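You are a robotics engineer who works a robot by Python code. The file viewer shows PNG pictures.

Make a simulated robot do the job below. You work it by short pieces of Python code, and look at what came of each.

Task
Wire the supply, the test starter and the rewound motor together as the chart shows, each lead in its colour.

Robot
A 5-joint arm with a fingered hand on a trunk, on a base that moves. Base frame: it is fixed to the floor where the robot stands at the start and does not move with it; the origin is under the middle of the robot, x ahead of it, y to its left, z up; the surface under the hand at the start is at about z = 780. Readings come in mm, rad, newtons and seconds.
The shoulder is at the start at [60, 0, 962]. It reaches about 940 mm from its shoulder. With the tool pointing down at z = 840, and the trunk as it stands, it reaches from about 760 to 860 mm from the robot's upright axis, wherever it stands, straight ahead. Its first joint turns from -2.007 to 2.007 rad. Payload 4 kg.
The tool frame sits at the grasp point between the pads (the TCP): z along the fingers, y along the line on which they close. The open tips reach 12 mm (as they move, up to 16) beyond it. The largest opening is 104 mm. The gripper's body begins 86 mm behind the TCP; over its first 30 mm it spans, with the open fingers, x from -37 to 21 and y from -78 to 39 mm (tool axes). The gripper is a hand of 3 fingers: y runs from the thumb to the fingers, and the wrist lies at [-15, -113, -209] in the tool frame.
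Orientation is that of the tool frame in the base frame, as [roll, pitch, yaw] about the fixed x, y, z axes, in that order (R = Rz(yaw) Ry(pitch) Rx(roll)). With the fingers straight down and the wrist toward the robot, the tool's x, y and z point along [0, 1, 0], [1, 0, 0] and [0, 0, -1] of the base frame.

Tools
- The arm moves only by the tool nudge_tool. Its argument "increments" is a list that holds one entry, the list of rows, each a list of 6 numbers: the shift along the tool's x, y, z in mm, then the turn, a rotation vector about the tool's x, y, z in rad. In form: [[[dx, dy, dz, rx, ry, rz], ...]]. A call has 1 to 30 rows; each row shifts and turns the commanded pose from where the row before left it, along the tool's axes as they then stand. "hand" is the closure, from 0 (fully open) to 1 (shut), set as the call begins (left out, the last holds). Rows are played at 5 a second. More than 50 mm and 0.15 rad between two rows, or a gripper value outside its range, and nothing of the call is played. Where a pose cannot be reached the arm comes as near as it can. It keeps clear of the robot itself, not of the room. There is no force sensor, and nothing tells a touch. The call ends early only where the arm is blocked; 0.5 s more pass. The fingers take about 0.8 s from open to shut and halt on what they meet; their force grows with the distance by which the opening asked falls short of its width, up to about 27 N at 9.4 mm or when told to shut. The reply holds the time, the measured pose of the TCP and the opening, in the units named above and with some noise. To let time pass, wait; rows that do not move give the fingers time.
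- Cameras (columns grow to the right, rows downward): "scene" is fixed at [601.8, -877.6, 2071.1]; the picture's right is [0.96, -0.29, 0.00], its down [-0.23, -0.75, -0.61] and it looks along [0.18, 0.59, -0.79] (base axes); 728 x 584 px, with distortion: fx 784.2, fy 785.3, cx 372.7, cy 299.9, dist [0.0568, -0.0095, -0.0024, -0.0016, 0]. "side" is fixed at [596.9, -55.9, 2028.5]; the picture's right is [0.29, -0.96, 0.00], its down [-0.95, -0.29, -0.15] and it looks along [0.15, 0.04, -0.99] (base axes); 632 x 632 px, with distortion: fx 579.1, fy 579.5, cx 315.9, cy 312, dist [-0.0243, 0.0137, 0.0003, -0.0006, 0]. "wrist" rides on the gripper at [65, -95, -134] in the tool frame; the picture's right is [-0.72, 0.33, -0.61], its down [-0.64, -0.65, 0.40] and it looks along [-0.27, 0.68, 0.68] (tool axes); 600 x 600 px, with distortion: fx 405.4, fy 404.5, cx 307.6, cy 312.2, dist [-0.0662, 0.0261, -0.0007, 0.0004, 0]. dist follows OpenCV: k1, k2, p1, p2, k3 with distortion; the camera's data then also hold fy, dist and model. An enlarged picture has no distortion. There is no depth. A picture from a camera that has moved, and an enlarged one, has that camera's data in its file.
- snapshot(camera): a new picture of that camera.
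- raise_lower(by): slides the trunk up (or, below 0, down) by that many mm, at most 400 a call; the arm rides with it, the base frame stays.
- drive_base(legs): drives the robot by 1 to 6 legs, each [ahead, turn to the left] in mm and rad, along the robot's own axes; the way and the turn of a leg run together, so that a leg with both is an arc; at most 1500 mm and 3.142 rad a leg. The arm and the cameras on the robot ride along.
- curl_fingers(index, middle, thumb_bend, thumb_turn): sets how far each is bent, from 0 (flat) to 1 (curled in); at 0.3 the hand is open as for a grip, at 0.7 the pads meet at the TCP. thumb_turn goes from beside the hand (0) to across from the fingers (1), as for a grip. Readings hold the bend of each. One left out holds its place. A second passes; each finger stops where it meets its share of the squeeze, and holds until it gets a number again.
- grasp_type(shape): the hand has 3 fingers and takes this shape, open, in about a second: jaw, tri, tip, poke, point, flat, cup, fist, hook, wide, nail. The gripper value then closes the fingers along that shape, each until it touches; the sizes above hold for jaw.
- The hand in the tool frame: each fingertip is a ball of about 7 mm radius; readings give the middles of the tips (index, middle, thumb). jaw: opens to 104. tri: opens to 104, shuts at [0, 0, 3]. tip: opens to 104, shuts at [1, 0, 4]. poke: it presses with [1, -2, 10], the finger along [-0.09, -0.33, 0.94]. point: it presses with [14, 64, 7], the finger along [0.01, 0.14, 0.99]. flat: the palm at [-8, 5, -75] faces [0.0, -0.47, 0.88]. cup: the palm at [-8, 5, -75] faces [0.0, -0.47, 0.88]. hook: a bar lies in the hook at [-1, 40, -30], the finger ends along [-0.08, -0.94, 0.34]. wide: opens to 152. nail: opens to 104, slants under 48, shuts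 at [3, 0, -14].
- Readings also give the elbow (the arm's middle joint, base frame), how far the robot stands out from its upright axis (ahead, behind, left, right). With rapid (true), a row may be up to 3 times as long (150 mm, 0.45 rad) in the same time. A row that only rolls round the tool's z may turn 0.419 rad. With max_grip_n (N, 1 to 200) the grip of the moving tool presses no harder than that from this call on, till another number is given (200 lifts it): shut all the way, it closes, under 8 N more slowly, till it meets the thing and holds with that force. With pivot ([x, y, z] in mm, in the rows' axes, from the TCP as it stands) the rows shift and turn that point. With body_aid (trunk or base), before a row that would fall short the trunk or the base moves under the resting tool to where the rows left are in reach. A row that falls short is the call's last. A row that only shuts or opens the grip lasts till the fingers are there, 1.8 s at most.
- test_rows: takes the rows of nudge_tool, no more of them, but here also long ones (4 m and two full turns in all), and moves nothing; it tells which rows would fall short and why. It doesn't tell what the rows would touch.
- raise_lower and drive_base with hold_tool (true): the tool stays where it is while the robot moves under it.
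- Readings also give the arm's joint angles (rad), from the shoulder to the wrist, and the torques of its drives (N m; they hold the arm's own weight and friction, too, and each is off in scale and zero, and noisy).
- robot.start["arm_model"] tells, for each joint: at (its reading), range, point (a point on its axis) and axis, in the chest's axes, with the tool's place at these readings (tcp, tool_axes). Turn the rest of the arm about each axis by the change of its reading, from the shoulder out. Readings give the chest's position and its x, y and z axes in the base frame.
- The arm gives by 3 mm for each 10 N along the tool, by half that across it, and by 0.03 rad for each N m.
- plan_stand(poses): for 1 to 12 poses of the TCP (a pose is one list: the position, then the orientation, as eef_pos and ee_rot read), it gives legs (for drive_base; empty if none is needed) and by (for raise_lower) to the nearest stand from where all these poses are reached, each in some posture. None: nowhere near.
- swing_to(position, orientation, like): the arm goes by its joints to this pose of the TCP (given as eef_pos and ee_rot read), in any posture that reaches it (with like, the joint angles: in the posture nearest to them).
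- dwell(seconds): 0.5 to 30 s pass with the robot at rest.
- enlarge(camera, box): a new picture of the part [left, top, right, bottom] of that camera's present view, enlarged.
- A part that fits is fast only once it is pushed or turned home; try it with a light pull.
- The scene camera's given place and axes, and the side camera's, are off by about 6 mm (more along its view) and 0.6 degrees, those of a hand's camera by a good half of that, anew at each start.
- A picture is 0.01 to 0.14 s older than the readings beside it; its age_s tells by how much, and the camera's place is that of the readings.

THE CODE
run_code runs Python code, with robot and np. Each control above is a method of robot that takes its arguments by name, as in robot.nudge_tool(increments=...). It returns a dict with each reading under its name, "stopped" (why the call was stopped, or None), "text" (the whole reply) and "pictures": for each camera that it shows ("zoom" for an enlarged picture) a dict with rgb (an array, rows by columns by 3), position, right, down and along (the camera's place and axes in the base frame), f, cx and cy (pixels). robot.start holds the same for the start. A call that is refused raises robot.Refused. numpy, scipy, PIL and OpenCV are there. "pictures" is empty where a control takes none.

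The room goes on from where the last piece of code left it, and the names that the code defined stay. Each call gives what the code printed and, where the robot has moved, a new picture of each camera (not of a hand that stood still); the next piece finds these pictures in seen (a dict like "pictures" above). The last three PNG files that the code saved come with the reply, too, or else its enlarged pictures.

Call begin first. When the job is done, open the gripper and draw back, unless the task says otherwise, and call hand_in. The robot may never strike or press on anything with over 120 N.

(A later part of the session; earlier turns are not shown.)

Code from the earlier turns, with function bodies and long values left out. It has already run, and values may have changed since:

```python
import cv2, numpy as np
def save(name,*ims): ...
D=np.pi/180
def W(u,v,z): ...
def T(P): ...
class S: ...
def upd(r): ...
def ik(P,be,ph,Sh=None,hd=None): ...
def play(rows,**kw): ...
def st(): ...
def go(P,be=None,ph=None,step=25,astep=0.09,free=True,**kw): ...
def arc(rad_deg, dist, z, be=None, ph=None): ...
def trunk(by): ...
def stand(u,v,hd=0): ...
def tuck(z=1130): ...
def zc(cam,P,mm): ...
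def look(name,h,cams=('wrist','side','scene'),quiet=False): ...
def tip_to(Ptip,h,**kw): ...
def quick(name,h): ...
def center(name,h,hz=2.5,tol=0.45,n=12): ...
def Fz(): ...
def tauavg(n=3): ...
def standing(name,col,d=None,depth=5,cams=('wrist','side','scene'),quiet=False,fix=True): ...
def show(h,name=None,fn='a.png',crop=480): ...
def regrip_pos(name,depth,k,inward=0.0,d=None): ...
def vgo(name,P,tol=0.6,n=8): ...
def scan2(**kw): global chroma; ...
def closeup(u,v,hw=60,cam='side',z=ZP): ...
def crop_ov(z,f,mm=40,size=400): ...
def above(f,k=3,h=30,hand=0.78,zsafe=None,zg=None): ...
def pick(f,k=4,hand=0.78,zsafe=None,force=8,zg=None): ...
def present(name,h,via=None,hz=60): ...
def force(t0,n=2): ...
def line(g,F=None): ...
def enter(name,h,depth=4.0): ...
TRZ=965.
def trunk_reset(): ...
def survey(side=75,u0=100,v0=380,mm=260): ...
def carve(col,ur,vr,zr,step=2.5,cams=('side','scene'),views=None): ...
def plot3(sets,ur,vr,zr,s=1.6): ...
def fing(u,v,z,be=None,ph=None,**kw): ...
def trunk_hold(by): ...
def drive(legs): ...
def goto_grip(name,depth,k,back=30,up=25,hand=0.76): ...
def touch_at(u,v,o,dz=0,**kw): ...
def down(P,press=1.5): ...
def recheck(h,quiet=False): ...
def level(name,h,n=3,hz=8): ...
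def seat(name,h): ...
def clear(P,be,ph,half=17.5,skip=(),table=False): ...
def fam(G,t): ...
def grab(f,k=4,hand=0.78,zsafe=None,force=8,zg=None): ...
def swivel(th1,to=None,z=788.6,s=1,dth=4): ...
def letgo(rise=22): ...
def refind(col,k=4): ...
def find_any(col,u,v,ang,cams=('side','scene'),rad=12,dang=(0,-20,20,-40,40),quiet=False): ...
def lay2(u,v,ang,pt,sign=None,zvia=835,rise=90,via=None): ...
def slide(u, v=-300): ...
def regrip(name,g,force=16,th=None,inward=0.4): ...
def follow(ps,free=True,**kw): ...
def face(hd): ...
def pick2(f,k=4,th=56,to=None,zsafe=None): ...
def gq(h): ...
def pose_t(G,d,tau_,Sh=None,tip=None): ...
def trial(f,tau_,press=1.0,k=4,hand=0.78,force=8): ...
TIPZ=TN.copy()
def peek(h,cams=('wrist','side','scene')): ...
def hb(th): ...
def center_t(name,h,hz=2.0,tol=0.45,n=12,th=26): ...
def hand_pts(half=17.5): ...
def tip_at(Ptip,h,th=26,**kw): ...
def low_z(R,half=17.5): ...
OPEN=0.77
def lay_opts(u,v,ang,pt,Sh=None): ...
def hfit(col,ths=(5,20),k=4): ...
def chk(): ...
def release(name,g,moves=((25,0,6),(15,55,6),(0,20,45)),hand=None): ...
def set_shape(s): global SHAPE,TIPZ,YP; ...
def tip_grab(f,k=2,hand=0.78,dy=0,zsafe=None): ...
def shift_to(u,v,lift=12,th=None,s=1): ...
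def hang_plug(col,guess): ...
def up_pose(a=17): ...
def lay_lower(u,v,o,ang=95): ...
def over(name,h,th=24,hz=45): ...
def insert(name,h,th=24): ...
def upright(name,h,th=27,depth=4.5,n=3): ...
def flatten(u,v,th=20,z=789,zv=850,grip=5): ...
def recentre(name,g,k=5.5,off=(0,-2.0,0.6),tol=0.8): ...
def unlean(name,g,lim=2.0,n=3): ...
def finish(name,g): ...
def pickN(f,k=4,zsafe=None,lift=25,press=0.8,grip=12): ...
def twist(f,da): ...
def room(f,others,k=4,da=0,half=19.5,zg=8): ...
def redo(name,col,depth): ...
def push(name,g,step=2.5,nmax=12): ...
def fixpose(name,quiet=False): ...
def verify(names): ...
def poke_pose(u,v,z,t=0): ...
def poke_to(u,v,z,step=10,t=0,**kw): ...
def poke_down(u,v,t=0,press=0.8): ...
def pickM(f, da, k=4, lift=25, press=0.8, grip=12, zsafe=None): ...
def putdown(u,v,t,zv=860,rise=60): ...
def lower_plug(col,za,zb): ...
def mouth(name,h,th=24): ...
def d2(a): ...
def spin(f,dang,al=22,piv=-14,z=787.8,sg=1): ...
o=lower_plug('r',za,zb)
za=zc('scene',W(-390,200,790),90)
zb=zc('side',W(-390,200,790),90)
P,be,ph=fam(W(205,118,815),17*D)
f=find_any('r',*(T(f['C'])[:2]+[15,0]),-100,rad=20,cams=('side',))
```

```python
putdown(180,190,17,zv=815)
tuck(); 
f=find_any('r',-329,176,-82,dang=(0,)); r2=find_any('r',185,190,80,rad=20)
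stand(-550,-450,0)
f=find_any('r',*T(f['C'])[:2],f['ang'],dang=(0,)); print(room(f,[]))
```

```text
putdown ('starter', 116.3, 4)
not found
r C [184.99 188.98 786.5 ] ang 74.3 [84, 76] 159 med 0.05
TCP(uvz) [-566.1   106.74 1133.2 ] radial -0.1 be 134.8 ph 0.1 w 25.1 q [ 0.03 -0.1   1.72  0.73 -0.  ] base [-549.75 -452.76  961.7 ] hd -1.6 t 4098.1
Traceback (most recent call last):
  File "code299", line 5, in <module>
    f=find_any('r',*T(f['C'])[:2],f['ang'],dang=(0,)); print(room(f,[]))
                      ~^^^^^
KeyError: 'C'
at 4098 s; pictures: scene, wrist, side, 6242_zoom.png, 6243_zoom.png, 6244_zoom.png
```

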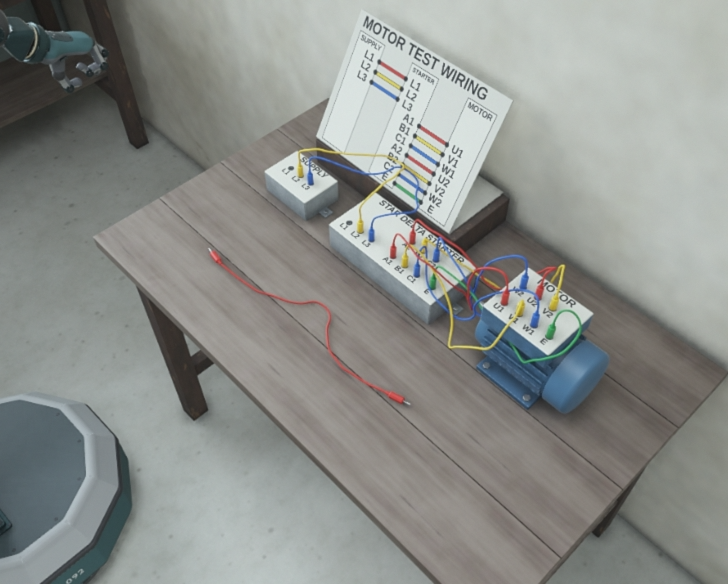

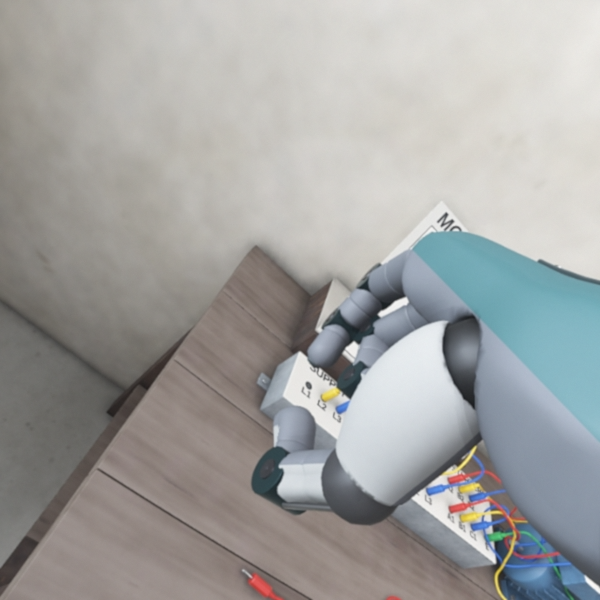

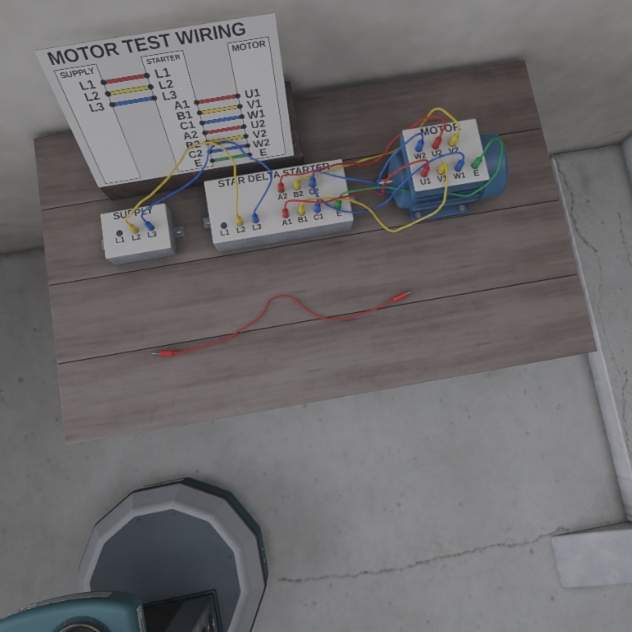

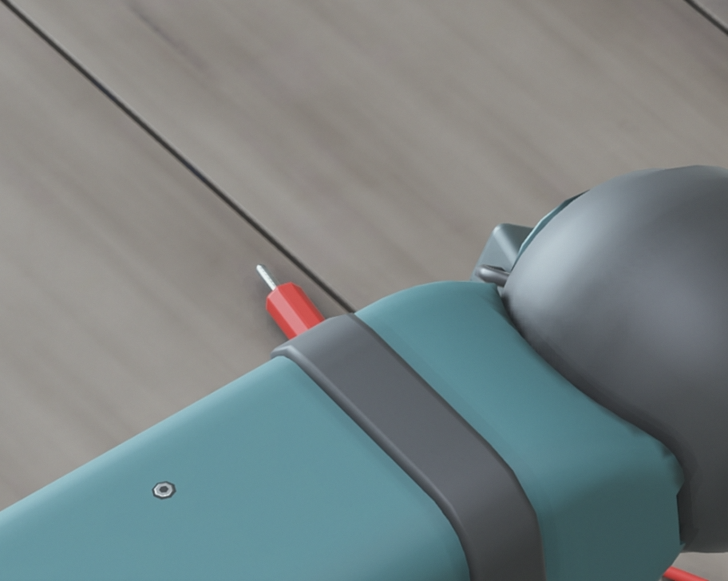

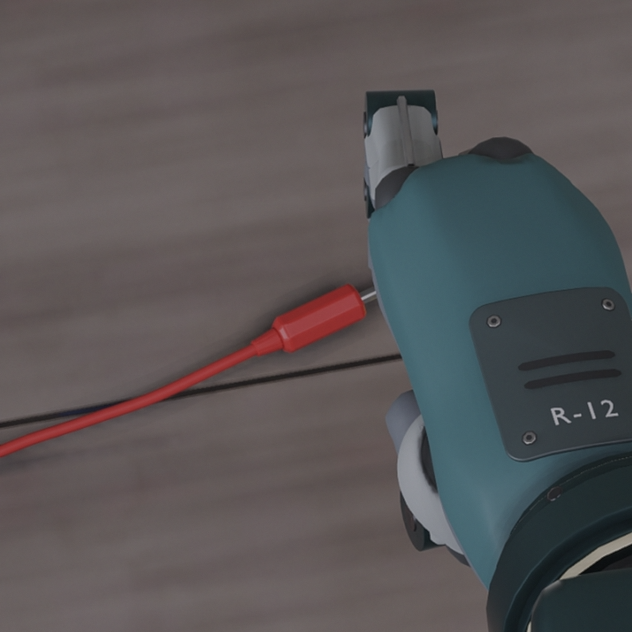

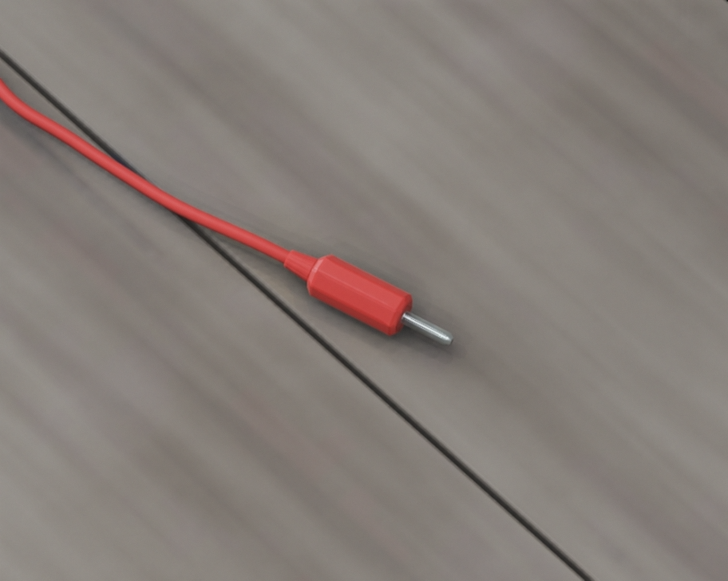

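```python
f=find_any('r',-332,152,-80,rad=15); print(room(f,[]))
d=T(f['C'])-T(S.S); arc(np.degrees(np.arctan2(d[0],d[1])),520,950,145*D,0)
h=pickN(f,4,lift=25,press=1.5); print(gq(h))
save('b.png',h['pre'],zc('wrist',S.P+S.R@TIPZ,40)); st()
```

```text
r C [-331.81  153.31  786.5 ] ang -81.5 [74, 64] 129 med 0.07
('theta -11 s 1', [], 'table 1.4', True)
pick theta -10.9 s 1.0 be 141.7 ph -17.8 q [ 0.43  0.57  0.    1.86  0.    0.05 -0.31]
wrist check [0.87 1.93 0.  ] [55] dy 1.3
down err [-0.49 -1.2   0.2 ] Fz 1.4
w 7.9 [3.7, 7.6, -14.1] [3.6, -16.2, -14.8]
held: theta -7.7 pt [ 0.99  0.   -0.13] k 1.9 off [ 0.7  -2.18  5.15] tt [ 35.64  -2.05 -13.84] [55] 53 dil [0.09]
5.194021316203815
TCP(uvz) [-322.67  151.87  799.2 ] radial 23.1 be 141.6 ph -18.1 w 7.9 q [ 0.43  0.53  1.85  0.1  -0.32] base [-549.66 -452.81  961.7 ] hd -1.5 t 4111.9
at 4112 s; pictures: scene, wrist, side, b.png
```

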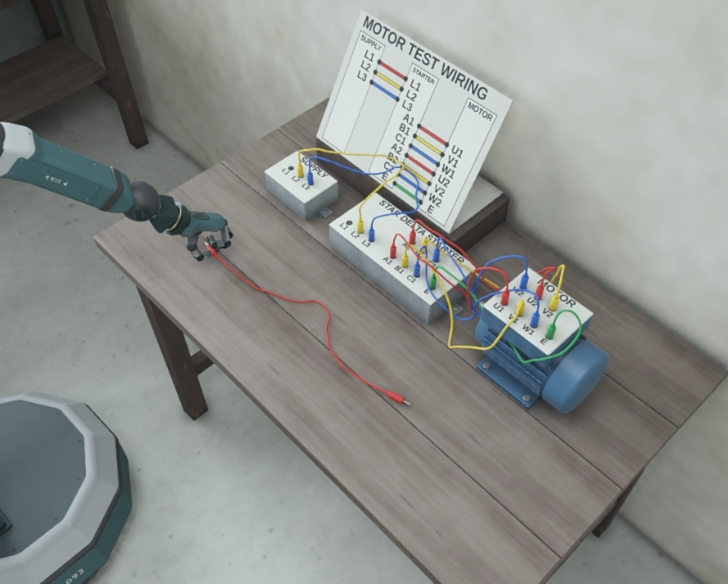

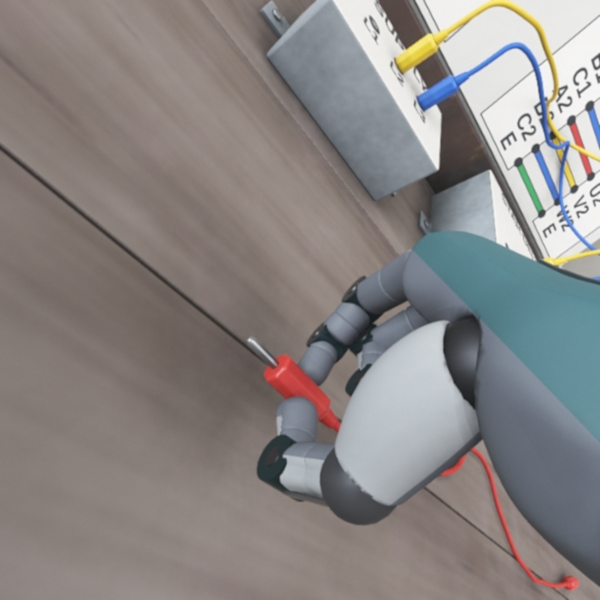

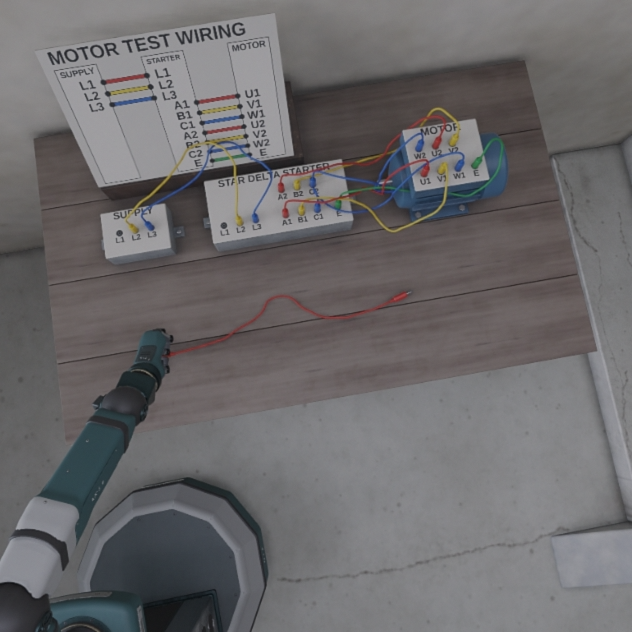

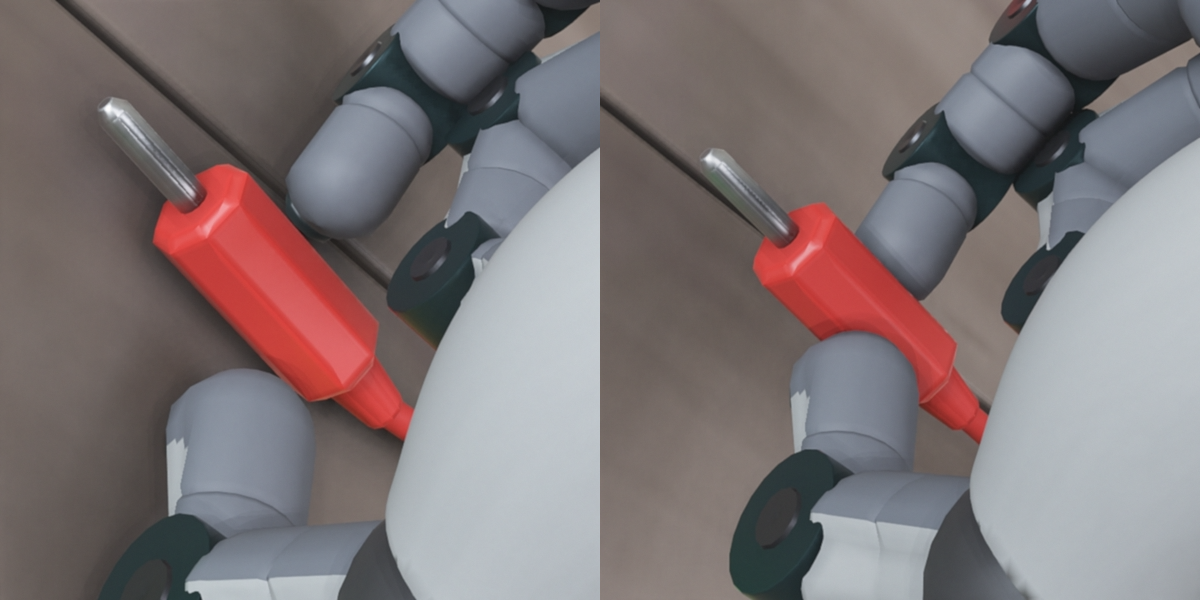

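```python
P,be,ph=fam(W(-375,205,792),-2*D)
go(P+[0,0,16],be,ph,step=8); chk(); go(P,step=4,free=False)
play([[0]*6]*3,hand=OPEN); go(P+[0,0,22],step=8); go(P+[0,0,60])
f=find_any('r',-378,205,-75,cams=('wrist','scene'),rad=15); print(room(f,[]))
h=pickN(f,4.5,lift=25,press=2.2); print(gq(h))
save('c.png',h['pre'],zc('wrist',S.P+S.R@TIPZ,40)); st()
```

```text
r C [-379.05  202.06  786.5 ] ang -67.8 [74, 66] 125 med 0.13
('theta 3 s 1', [], 'table 1.4', True)
pick theta 3.0 s 1.0 be 142.9 ph 5.0 q [0.35 0.63 0.   1.74 0.   0.12 0.09]
wrist check [0.46 0.14 0.  ] [54] dy 0.3
down err [ 0.46  0.75 -0.6 ] Fz 3.6
w 6.3 [5.3, 7.9, -13.5] [0.9, -12.8, -14.6]
held: theta 4.7 pt [ 0.99 -0.13  0.08] k 4.6 off [-0.41 -2.09  1.75] tt [37.13 -6.61 -9.97] [55] 53 dil [-0.06]
1.7550887157186112
TCP(uvz) [-374.2   200.74  798.6 ] radial 18.3 be 143.2 ph 5.3 w 6.3 q [0.35 0.6  1.73 0.17 0.09] base [-549.66 -452.81  961.7 ] hd -1.5 t 4128.5
at 4129 s; pictures: scene, wrist, side, c.png
```

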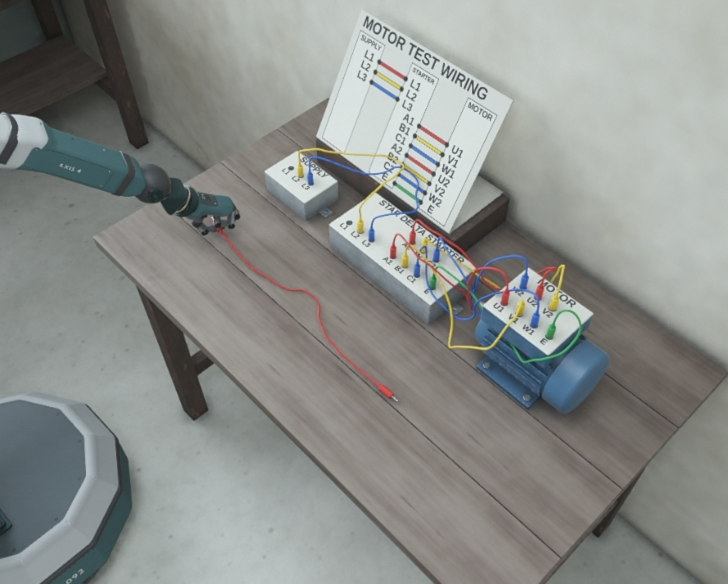

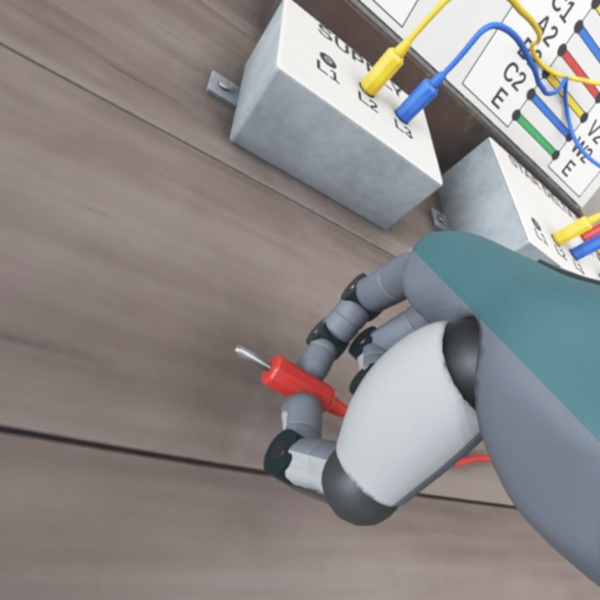

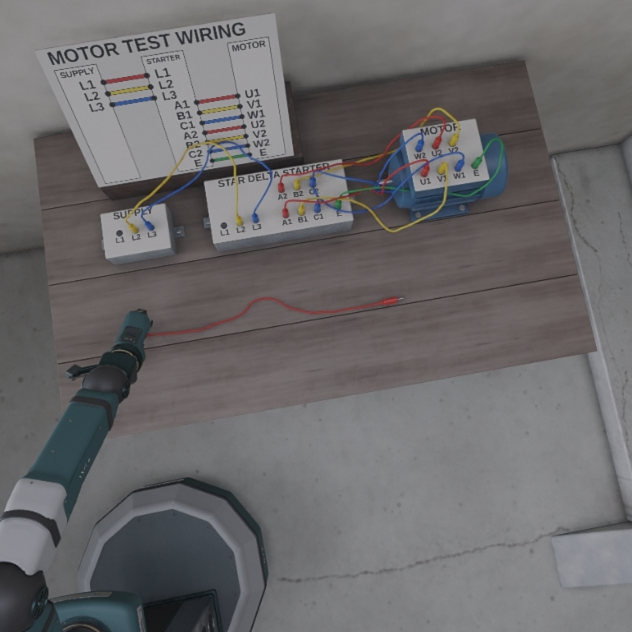

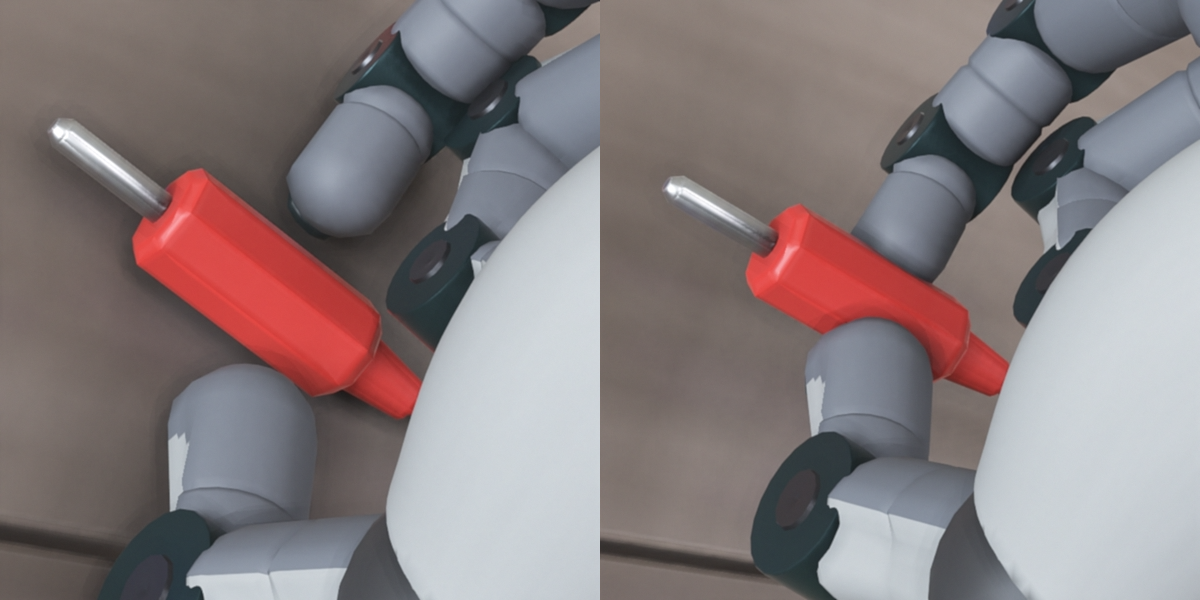

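```python
bu,pu=up_pose(0)
go(W(-345,200,865),step=14); chk()
go(W(-290,195,935),(S.be+bu)/2,(S.ph+pu)/2,step=16); chk()
go(W(-210,200,1050),bu,pu,step=18); chk()
go(W(-110,210,1210),step=18); chk()
for i in range(4): trunk(50); chk()
st()
```

```text
TCP(uvz) [-108.22  212.15 1410.4 ] radial 38.9 be 90.0 ph 90.1 w 5.8 q [ 0.7   0.39  1.48 -0.29  1.57] base [-549.89 -453.7  1163.3 ] hd -1.5 t 4143.8
at 4144 s; pictures: scene, wrist, side
```

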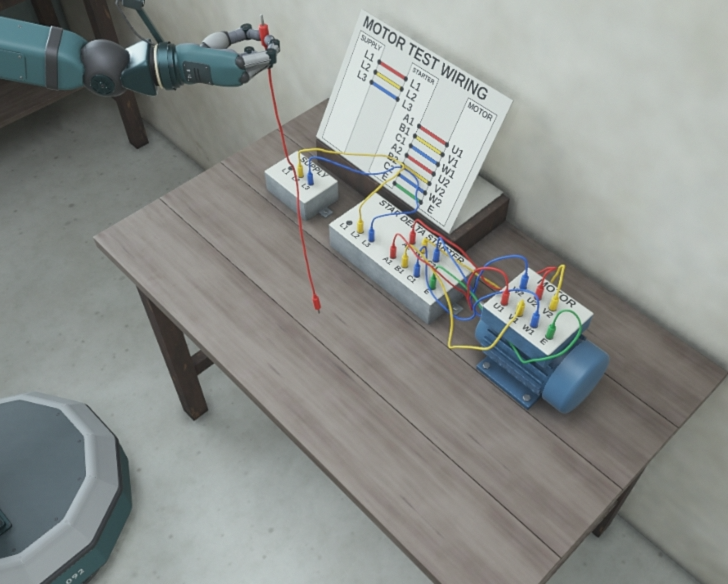

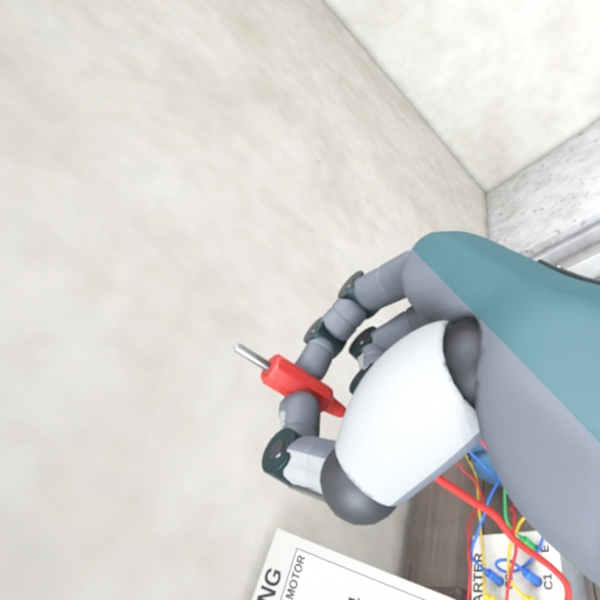

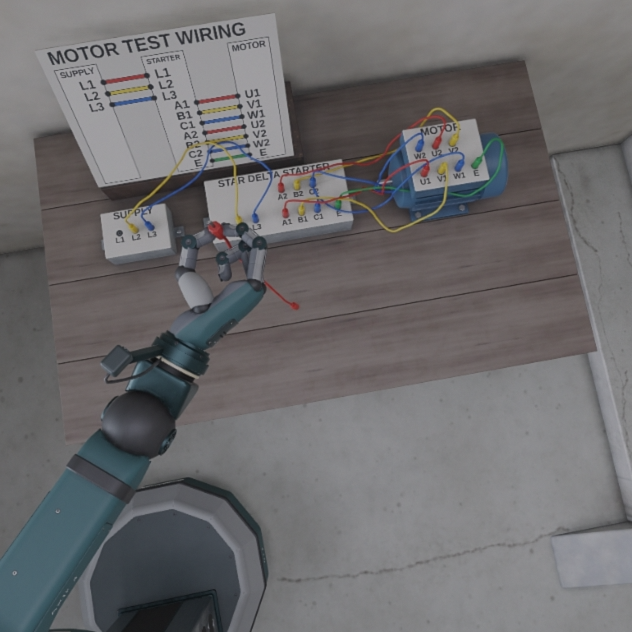

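```python
go(W(-460,180,1410),step=20); chk(); upd(robot.dwell(seconds=3))
za=zc('scene',S.Pc-[0,0,555],90); zb=zc('side',S.Pc-[0,0,555],90); save('b.png',za,zb)
o=lower_plug('r',za,zb); print(o); st()
```

```text
lower plug [-409.69  170.18  850.83] [1.0041630702864, 1.004163070286344] [array([430., 389.]), array([480., 327.])]
[-49.86  10.03 559.05]
TCP(uvz) [-458.6   180.28 1410.  ] radial 12.7 be 90.3 ph 89.9 w 6.7 q [ 0.25 -0.09  2.08 -0.41  1.57] base [-549.98 -453.88 1163.3 ] hd -1.5 t 4155.0
at 4155 s; pictures: scene, wrist, side, b.png
```

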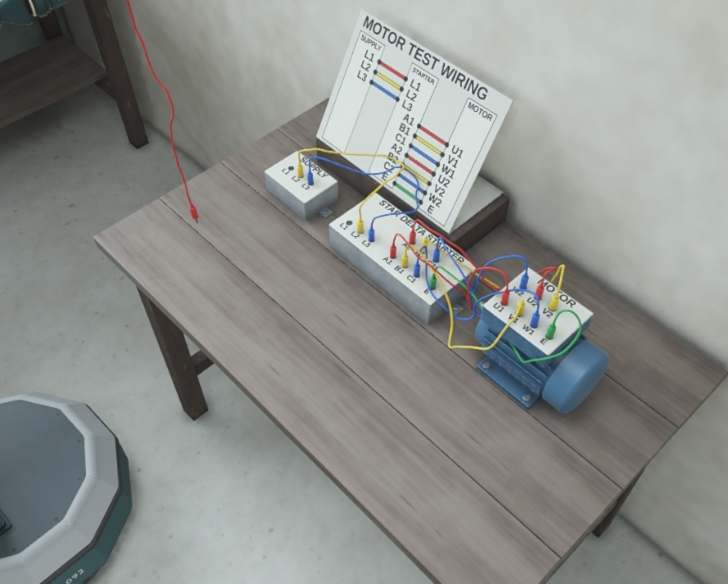

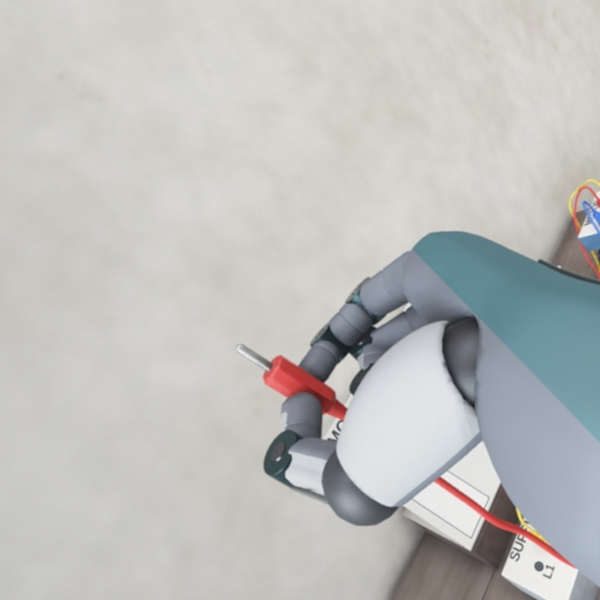

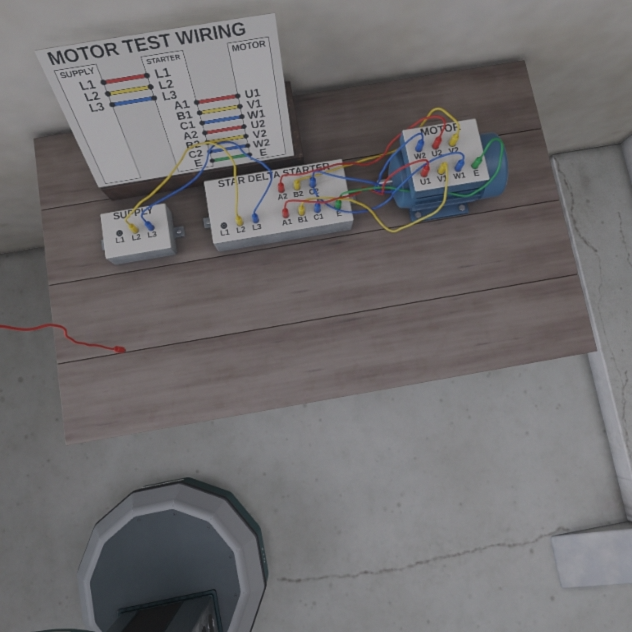

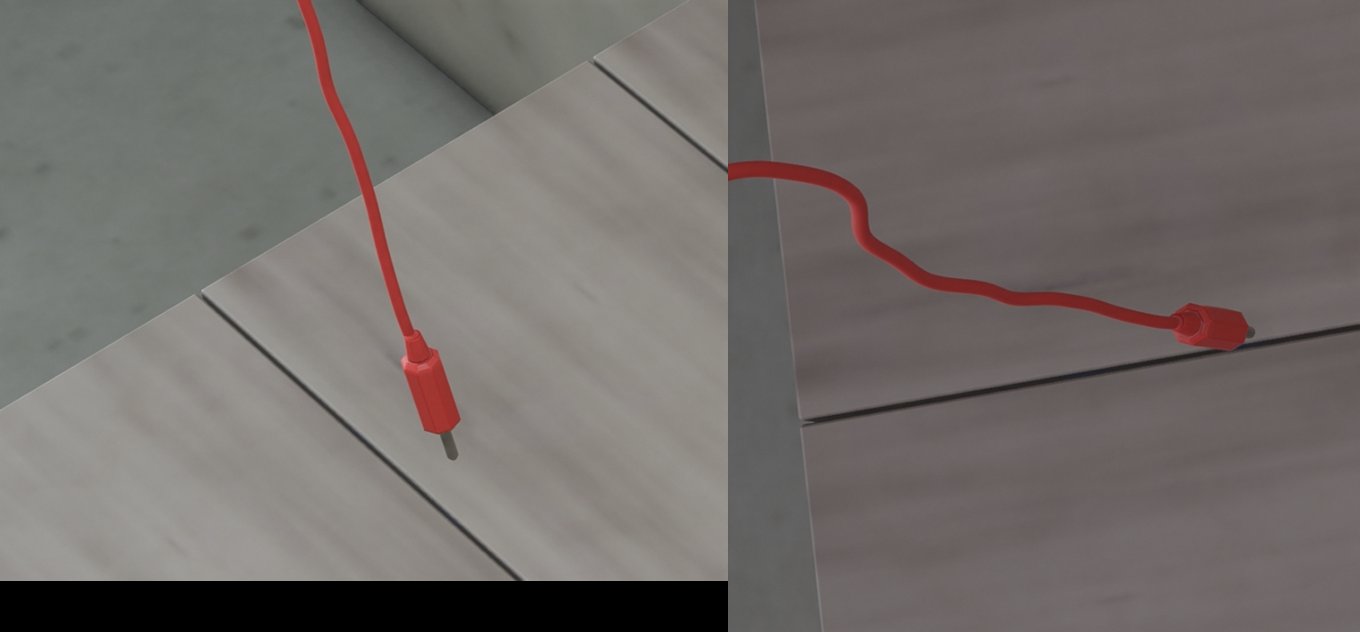

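```python
for i in range(4):
    upd(robot.dwell(seconds=2.3))
    za=zc('scene',S.Pc-[0,0,555],110); zb=zc('side',S.Pc-[0,0,555],110); o=lower_plug('r',za,zb); print(o)
save('c.png',za,zb)
```

```text
lower plug [-447.06  165.91  853.27] [0.09593383110572853, 0.09593383110554159] [array([349., 332.]), array([359., 352.])]
[-12.5   14.29 556.61]
lower plug [-447.02  165.9   853.31] [0.09662073916155971, 0.09662073916150629] [array([349., 332.]), array([359., 352.])]
[-12.54  14.31 556.57]
lower plug [-447.11  165.93  853.2 ] [0.09746397290793861, 0.09746397290820343] [array([349., 332.]), array([359., 352.])]
[-12.45  14.27 556.68]
lower plug [-447.05  165.91  853.3 ] [0.09559600485766225, 0.09559600485780476] [array([349., 332.]), array([359., 352.])]
[-12.51  14.29 556.58]
at 4168 s; pictures: scene, wrist, side, c.png
```

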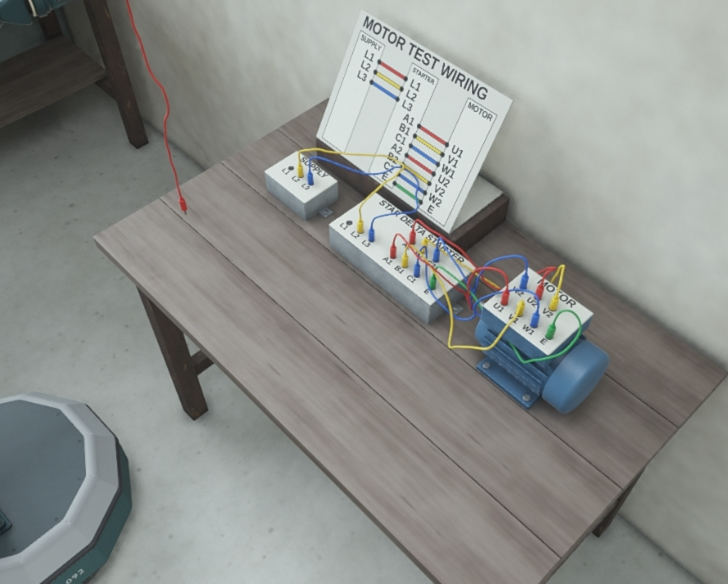

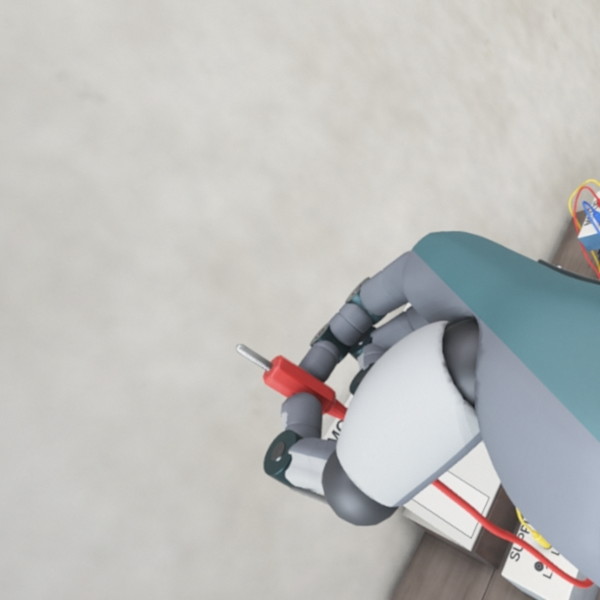

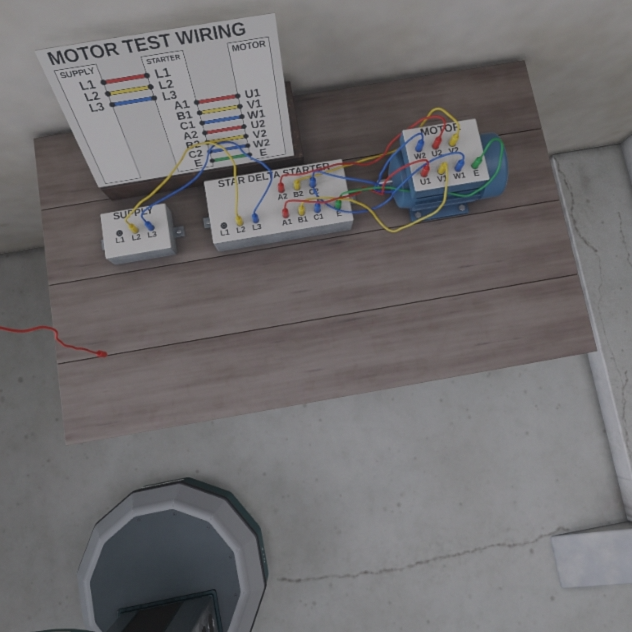

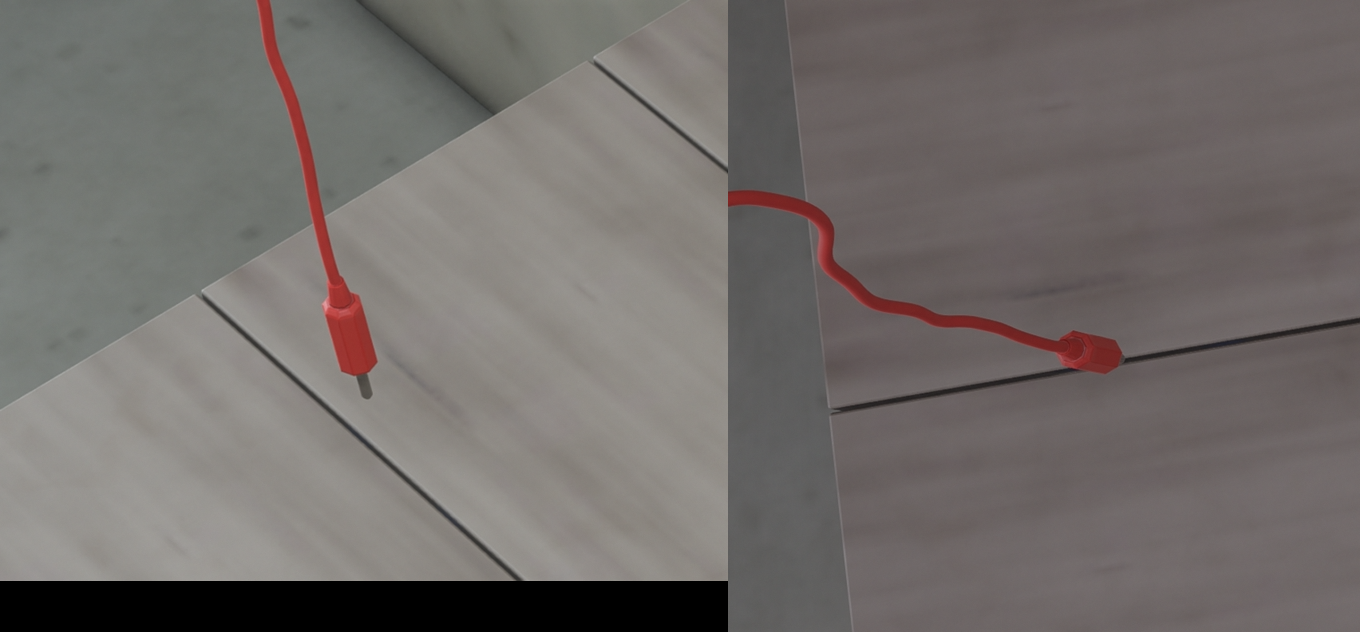

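```python
lay_lower(-470,175,o,ang=92); chk()
go(W(-320,190,1190),step=12); chk()
za=zc('scene',W(-420,180,790),100); zb=zc('side',W(-420,180,790),100); save('d.png',za,zb); st()
```

```text
TCP(uvz) [-320.34  190.33 1189.9 ] radial 24.7 be 90.1 ph 89.8 w 6.7 q [ 0.46  0.42  2.17 -1.01  1.57] base [-549.94 -453.79 1163.3 ] hd -1.5 t 4178.0
at 4178 s; pictures: scene, wrist, side, d.png
```

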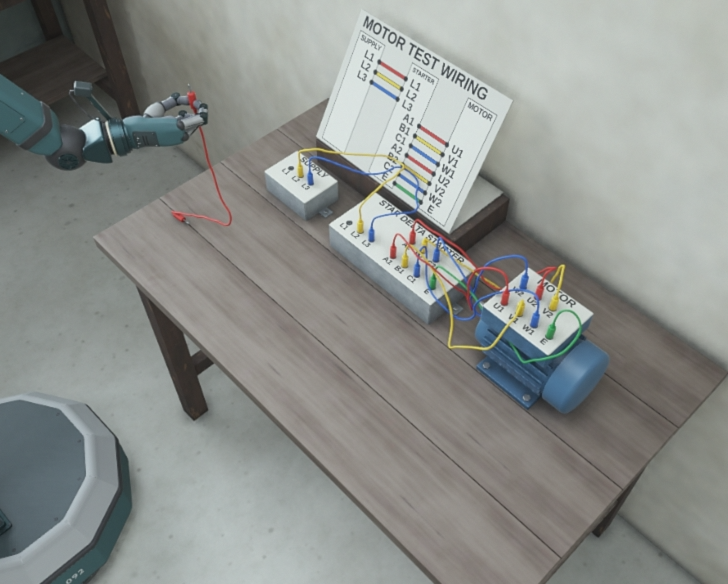

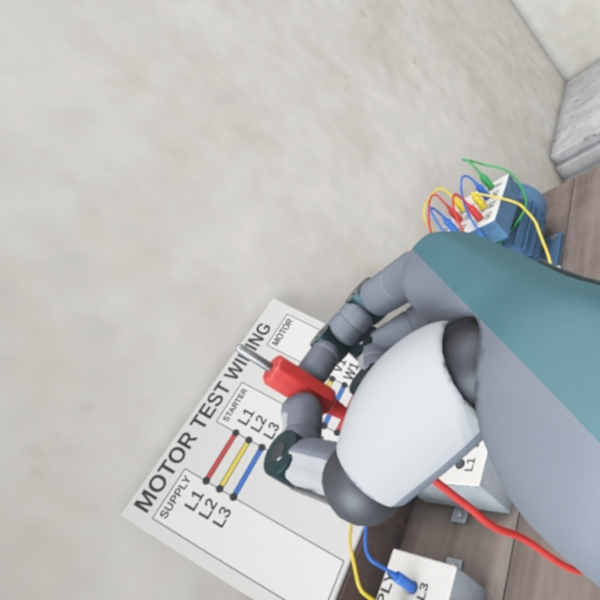

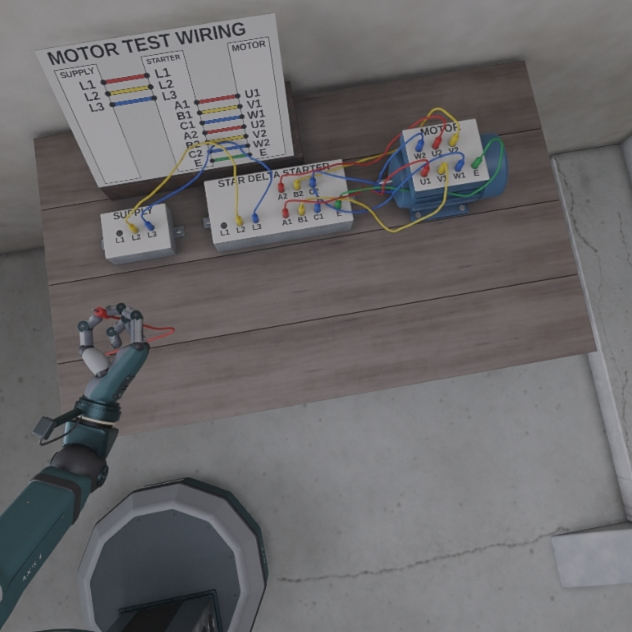

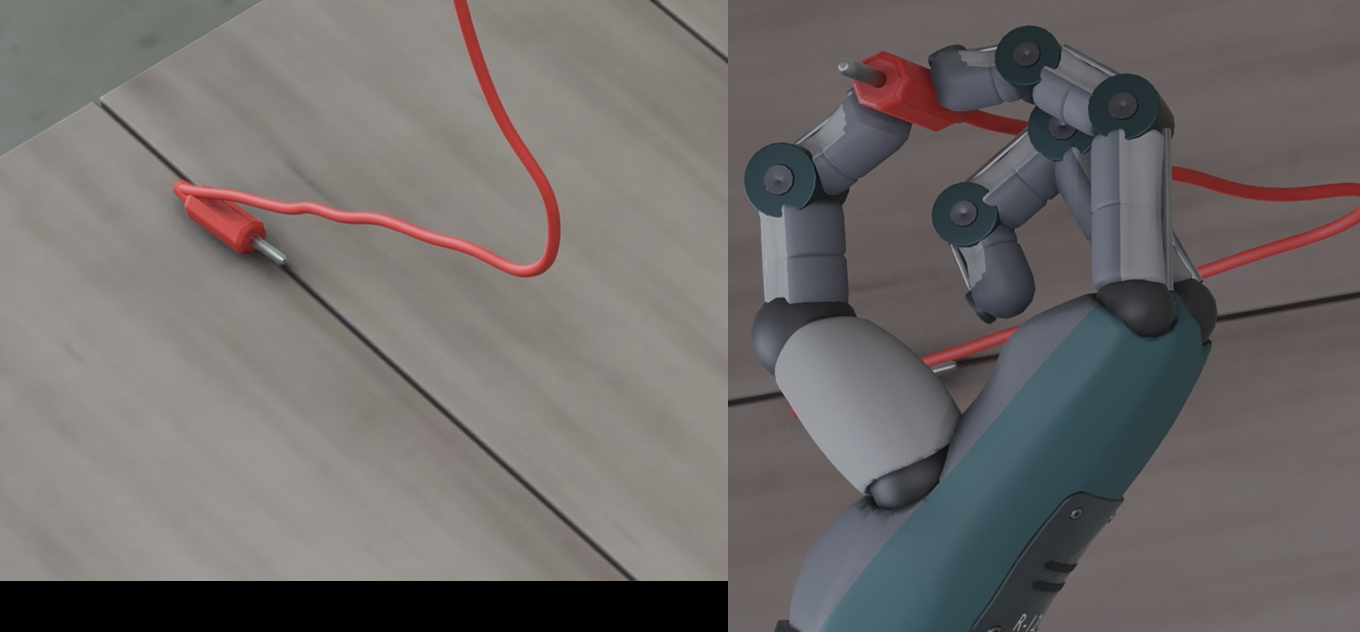

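```python
go(W(-420,185,1290),step=12); go(W(-480,190,1345),step=10); go(W(-495,192,1400),step=8); chk(); upd(robot.dwell(seconds=6))
za=zc('scene',S.Pc-[0,0,555],100); zb=zc('side',S.Pc-[0,0,555],100); o=lower_plug('r',za,zb); print(o); save('b.png',za,zb)
```

```text
lower plug [-482.34  177.68  844.71] [0.09734000835821116, 0.09734000835843375] [array([353., 329.]), array([362., 350.])]
[-12.67  14.19 555.62]
at 4192 s; pictures: scene, wrist, side, b.png
```

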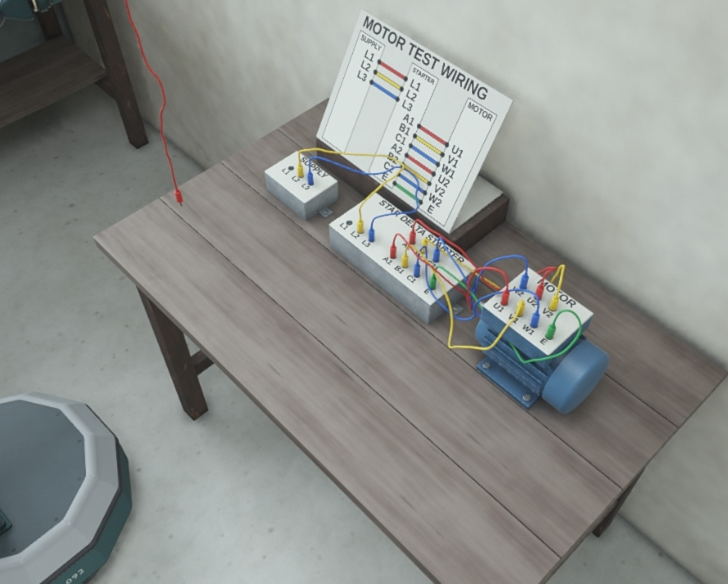

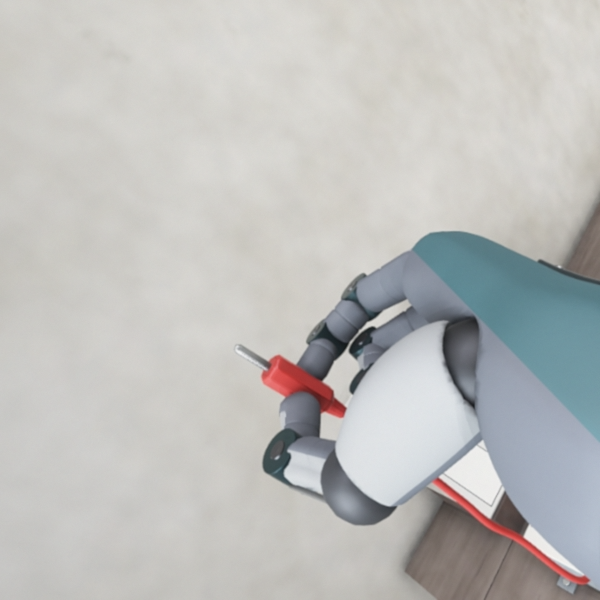

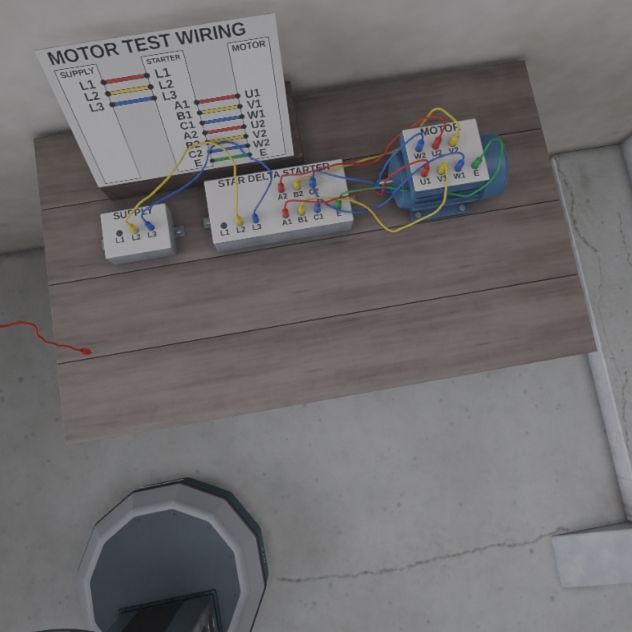

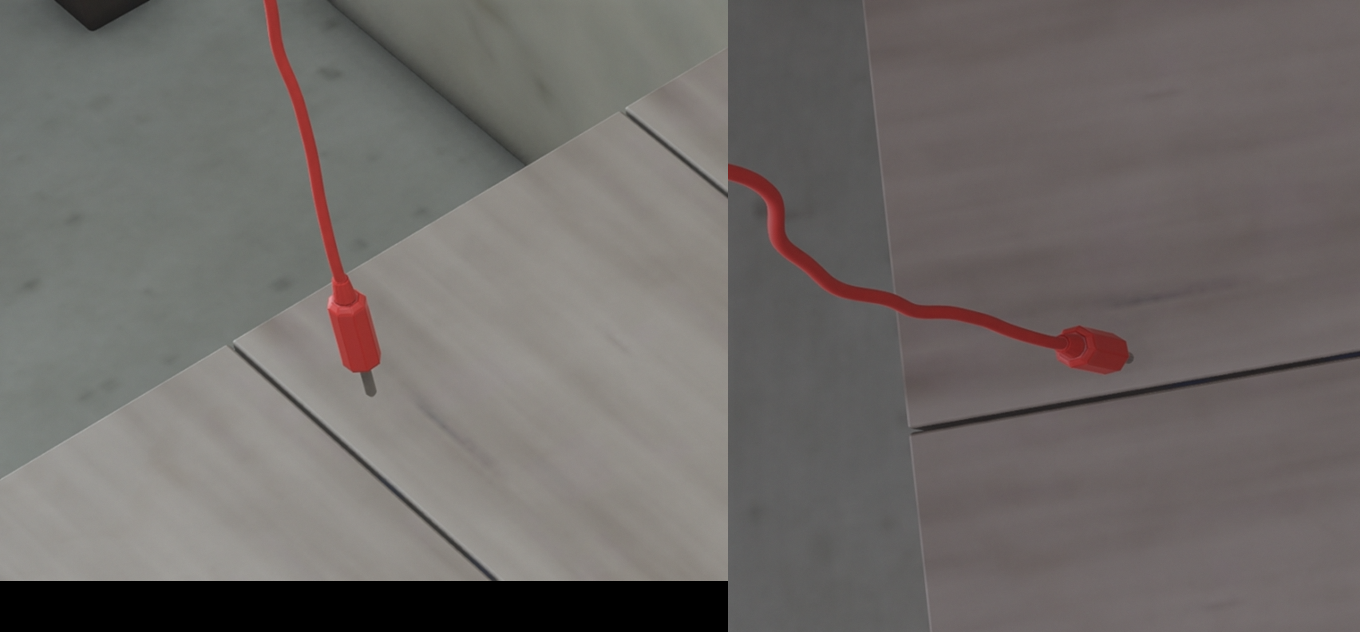

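```python
z0=780+31+o[2]; p0=np.array([-482,178])+o[:2]
for s_,dz,stp in ((0,5,8),(6,-2,4),(50,-6,6),(100,-18,6)):
    go(W(p0[0]+s_,p0[1],z0+dz),step=stp)
za=zc('scene',W(-450,180,810),90); zb=zc('side',W(-450,180,810),90); save('c.png',za,zb)
```

```text
at 4198 s; pictures: scene, wrist, side, c.png
```

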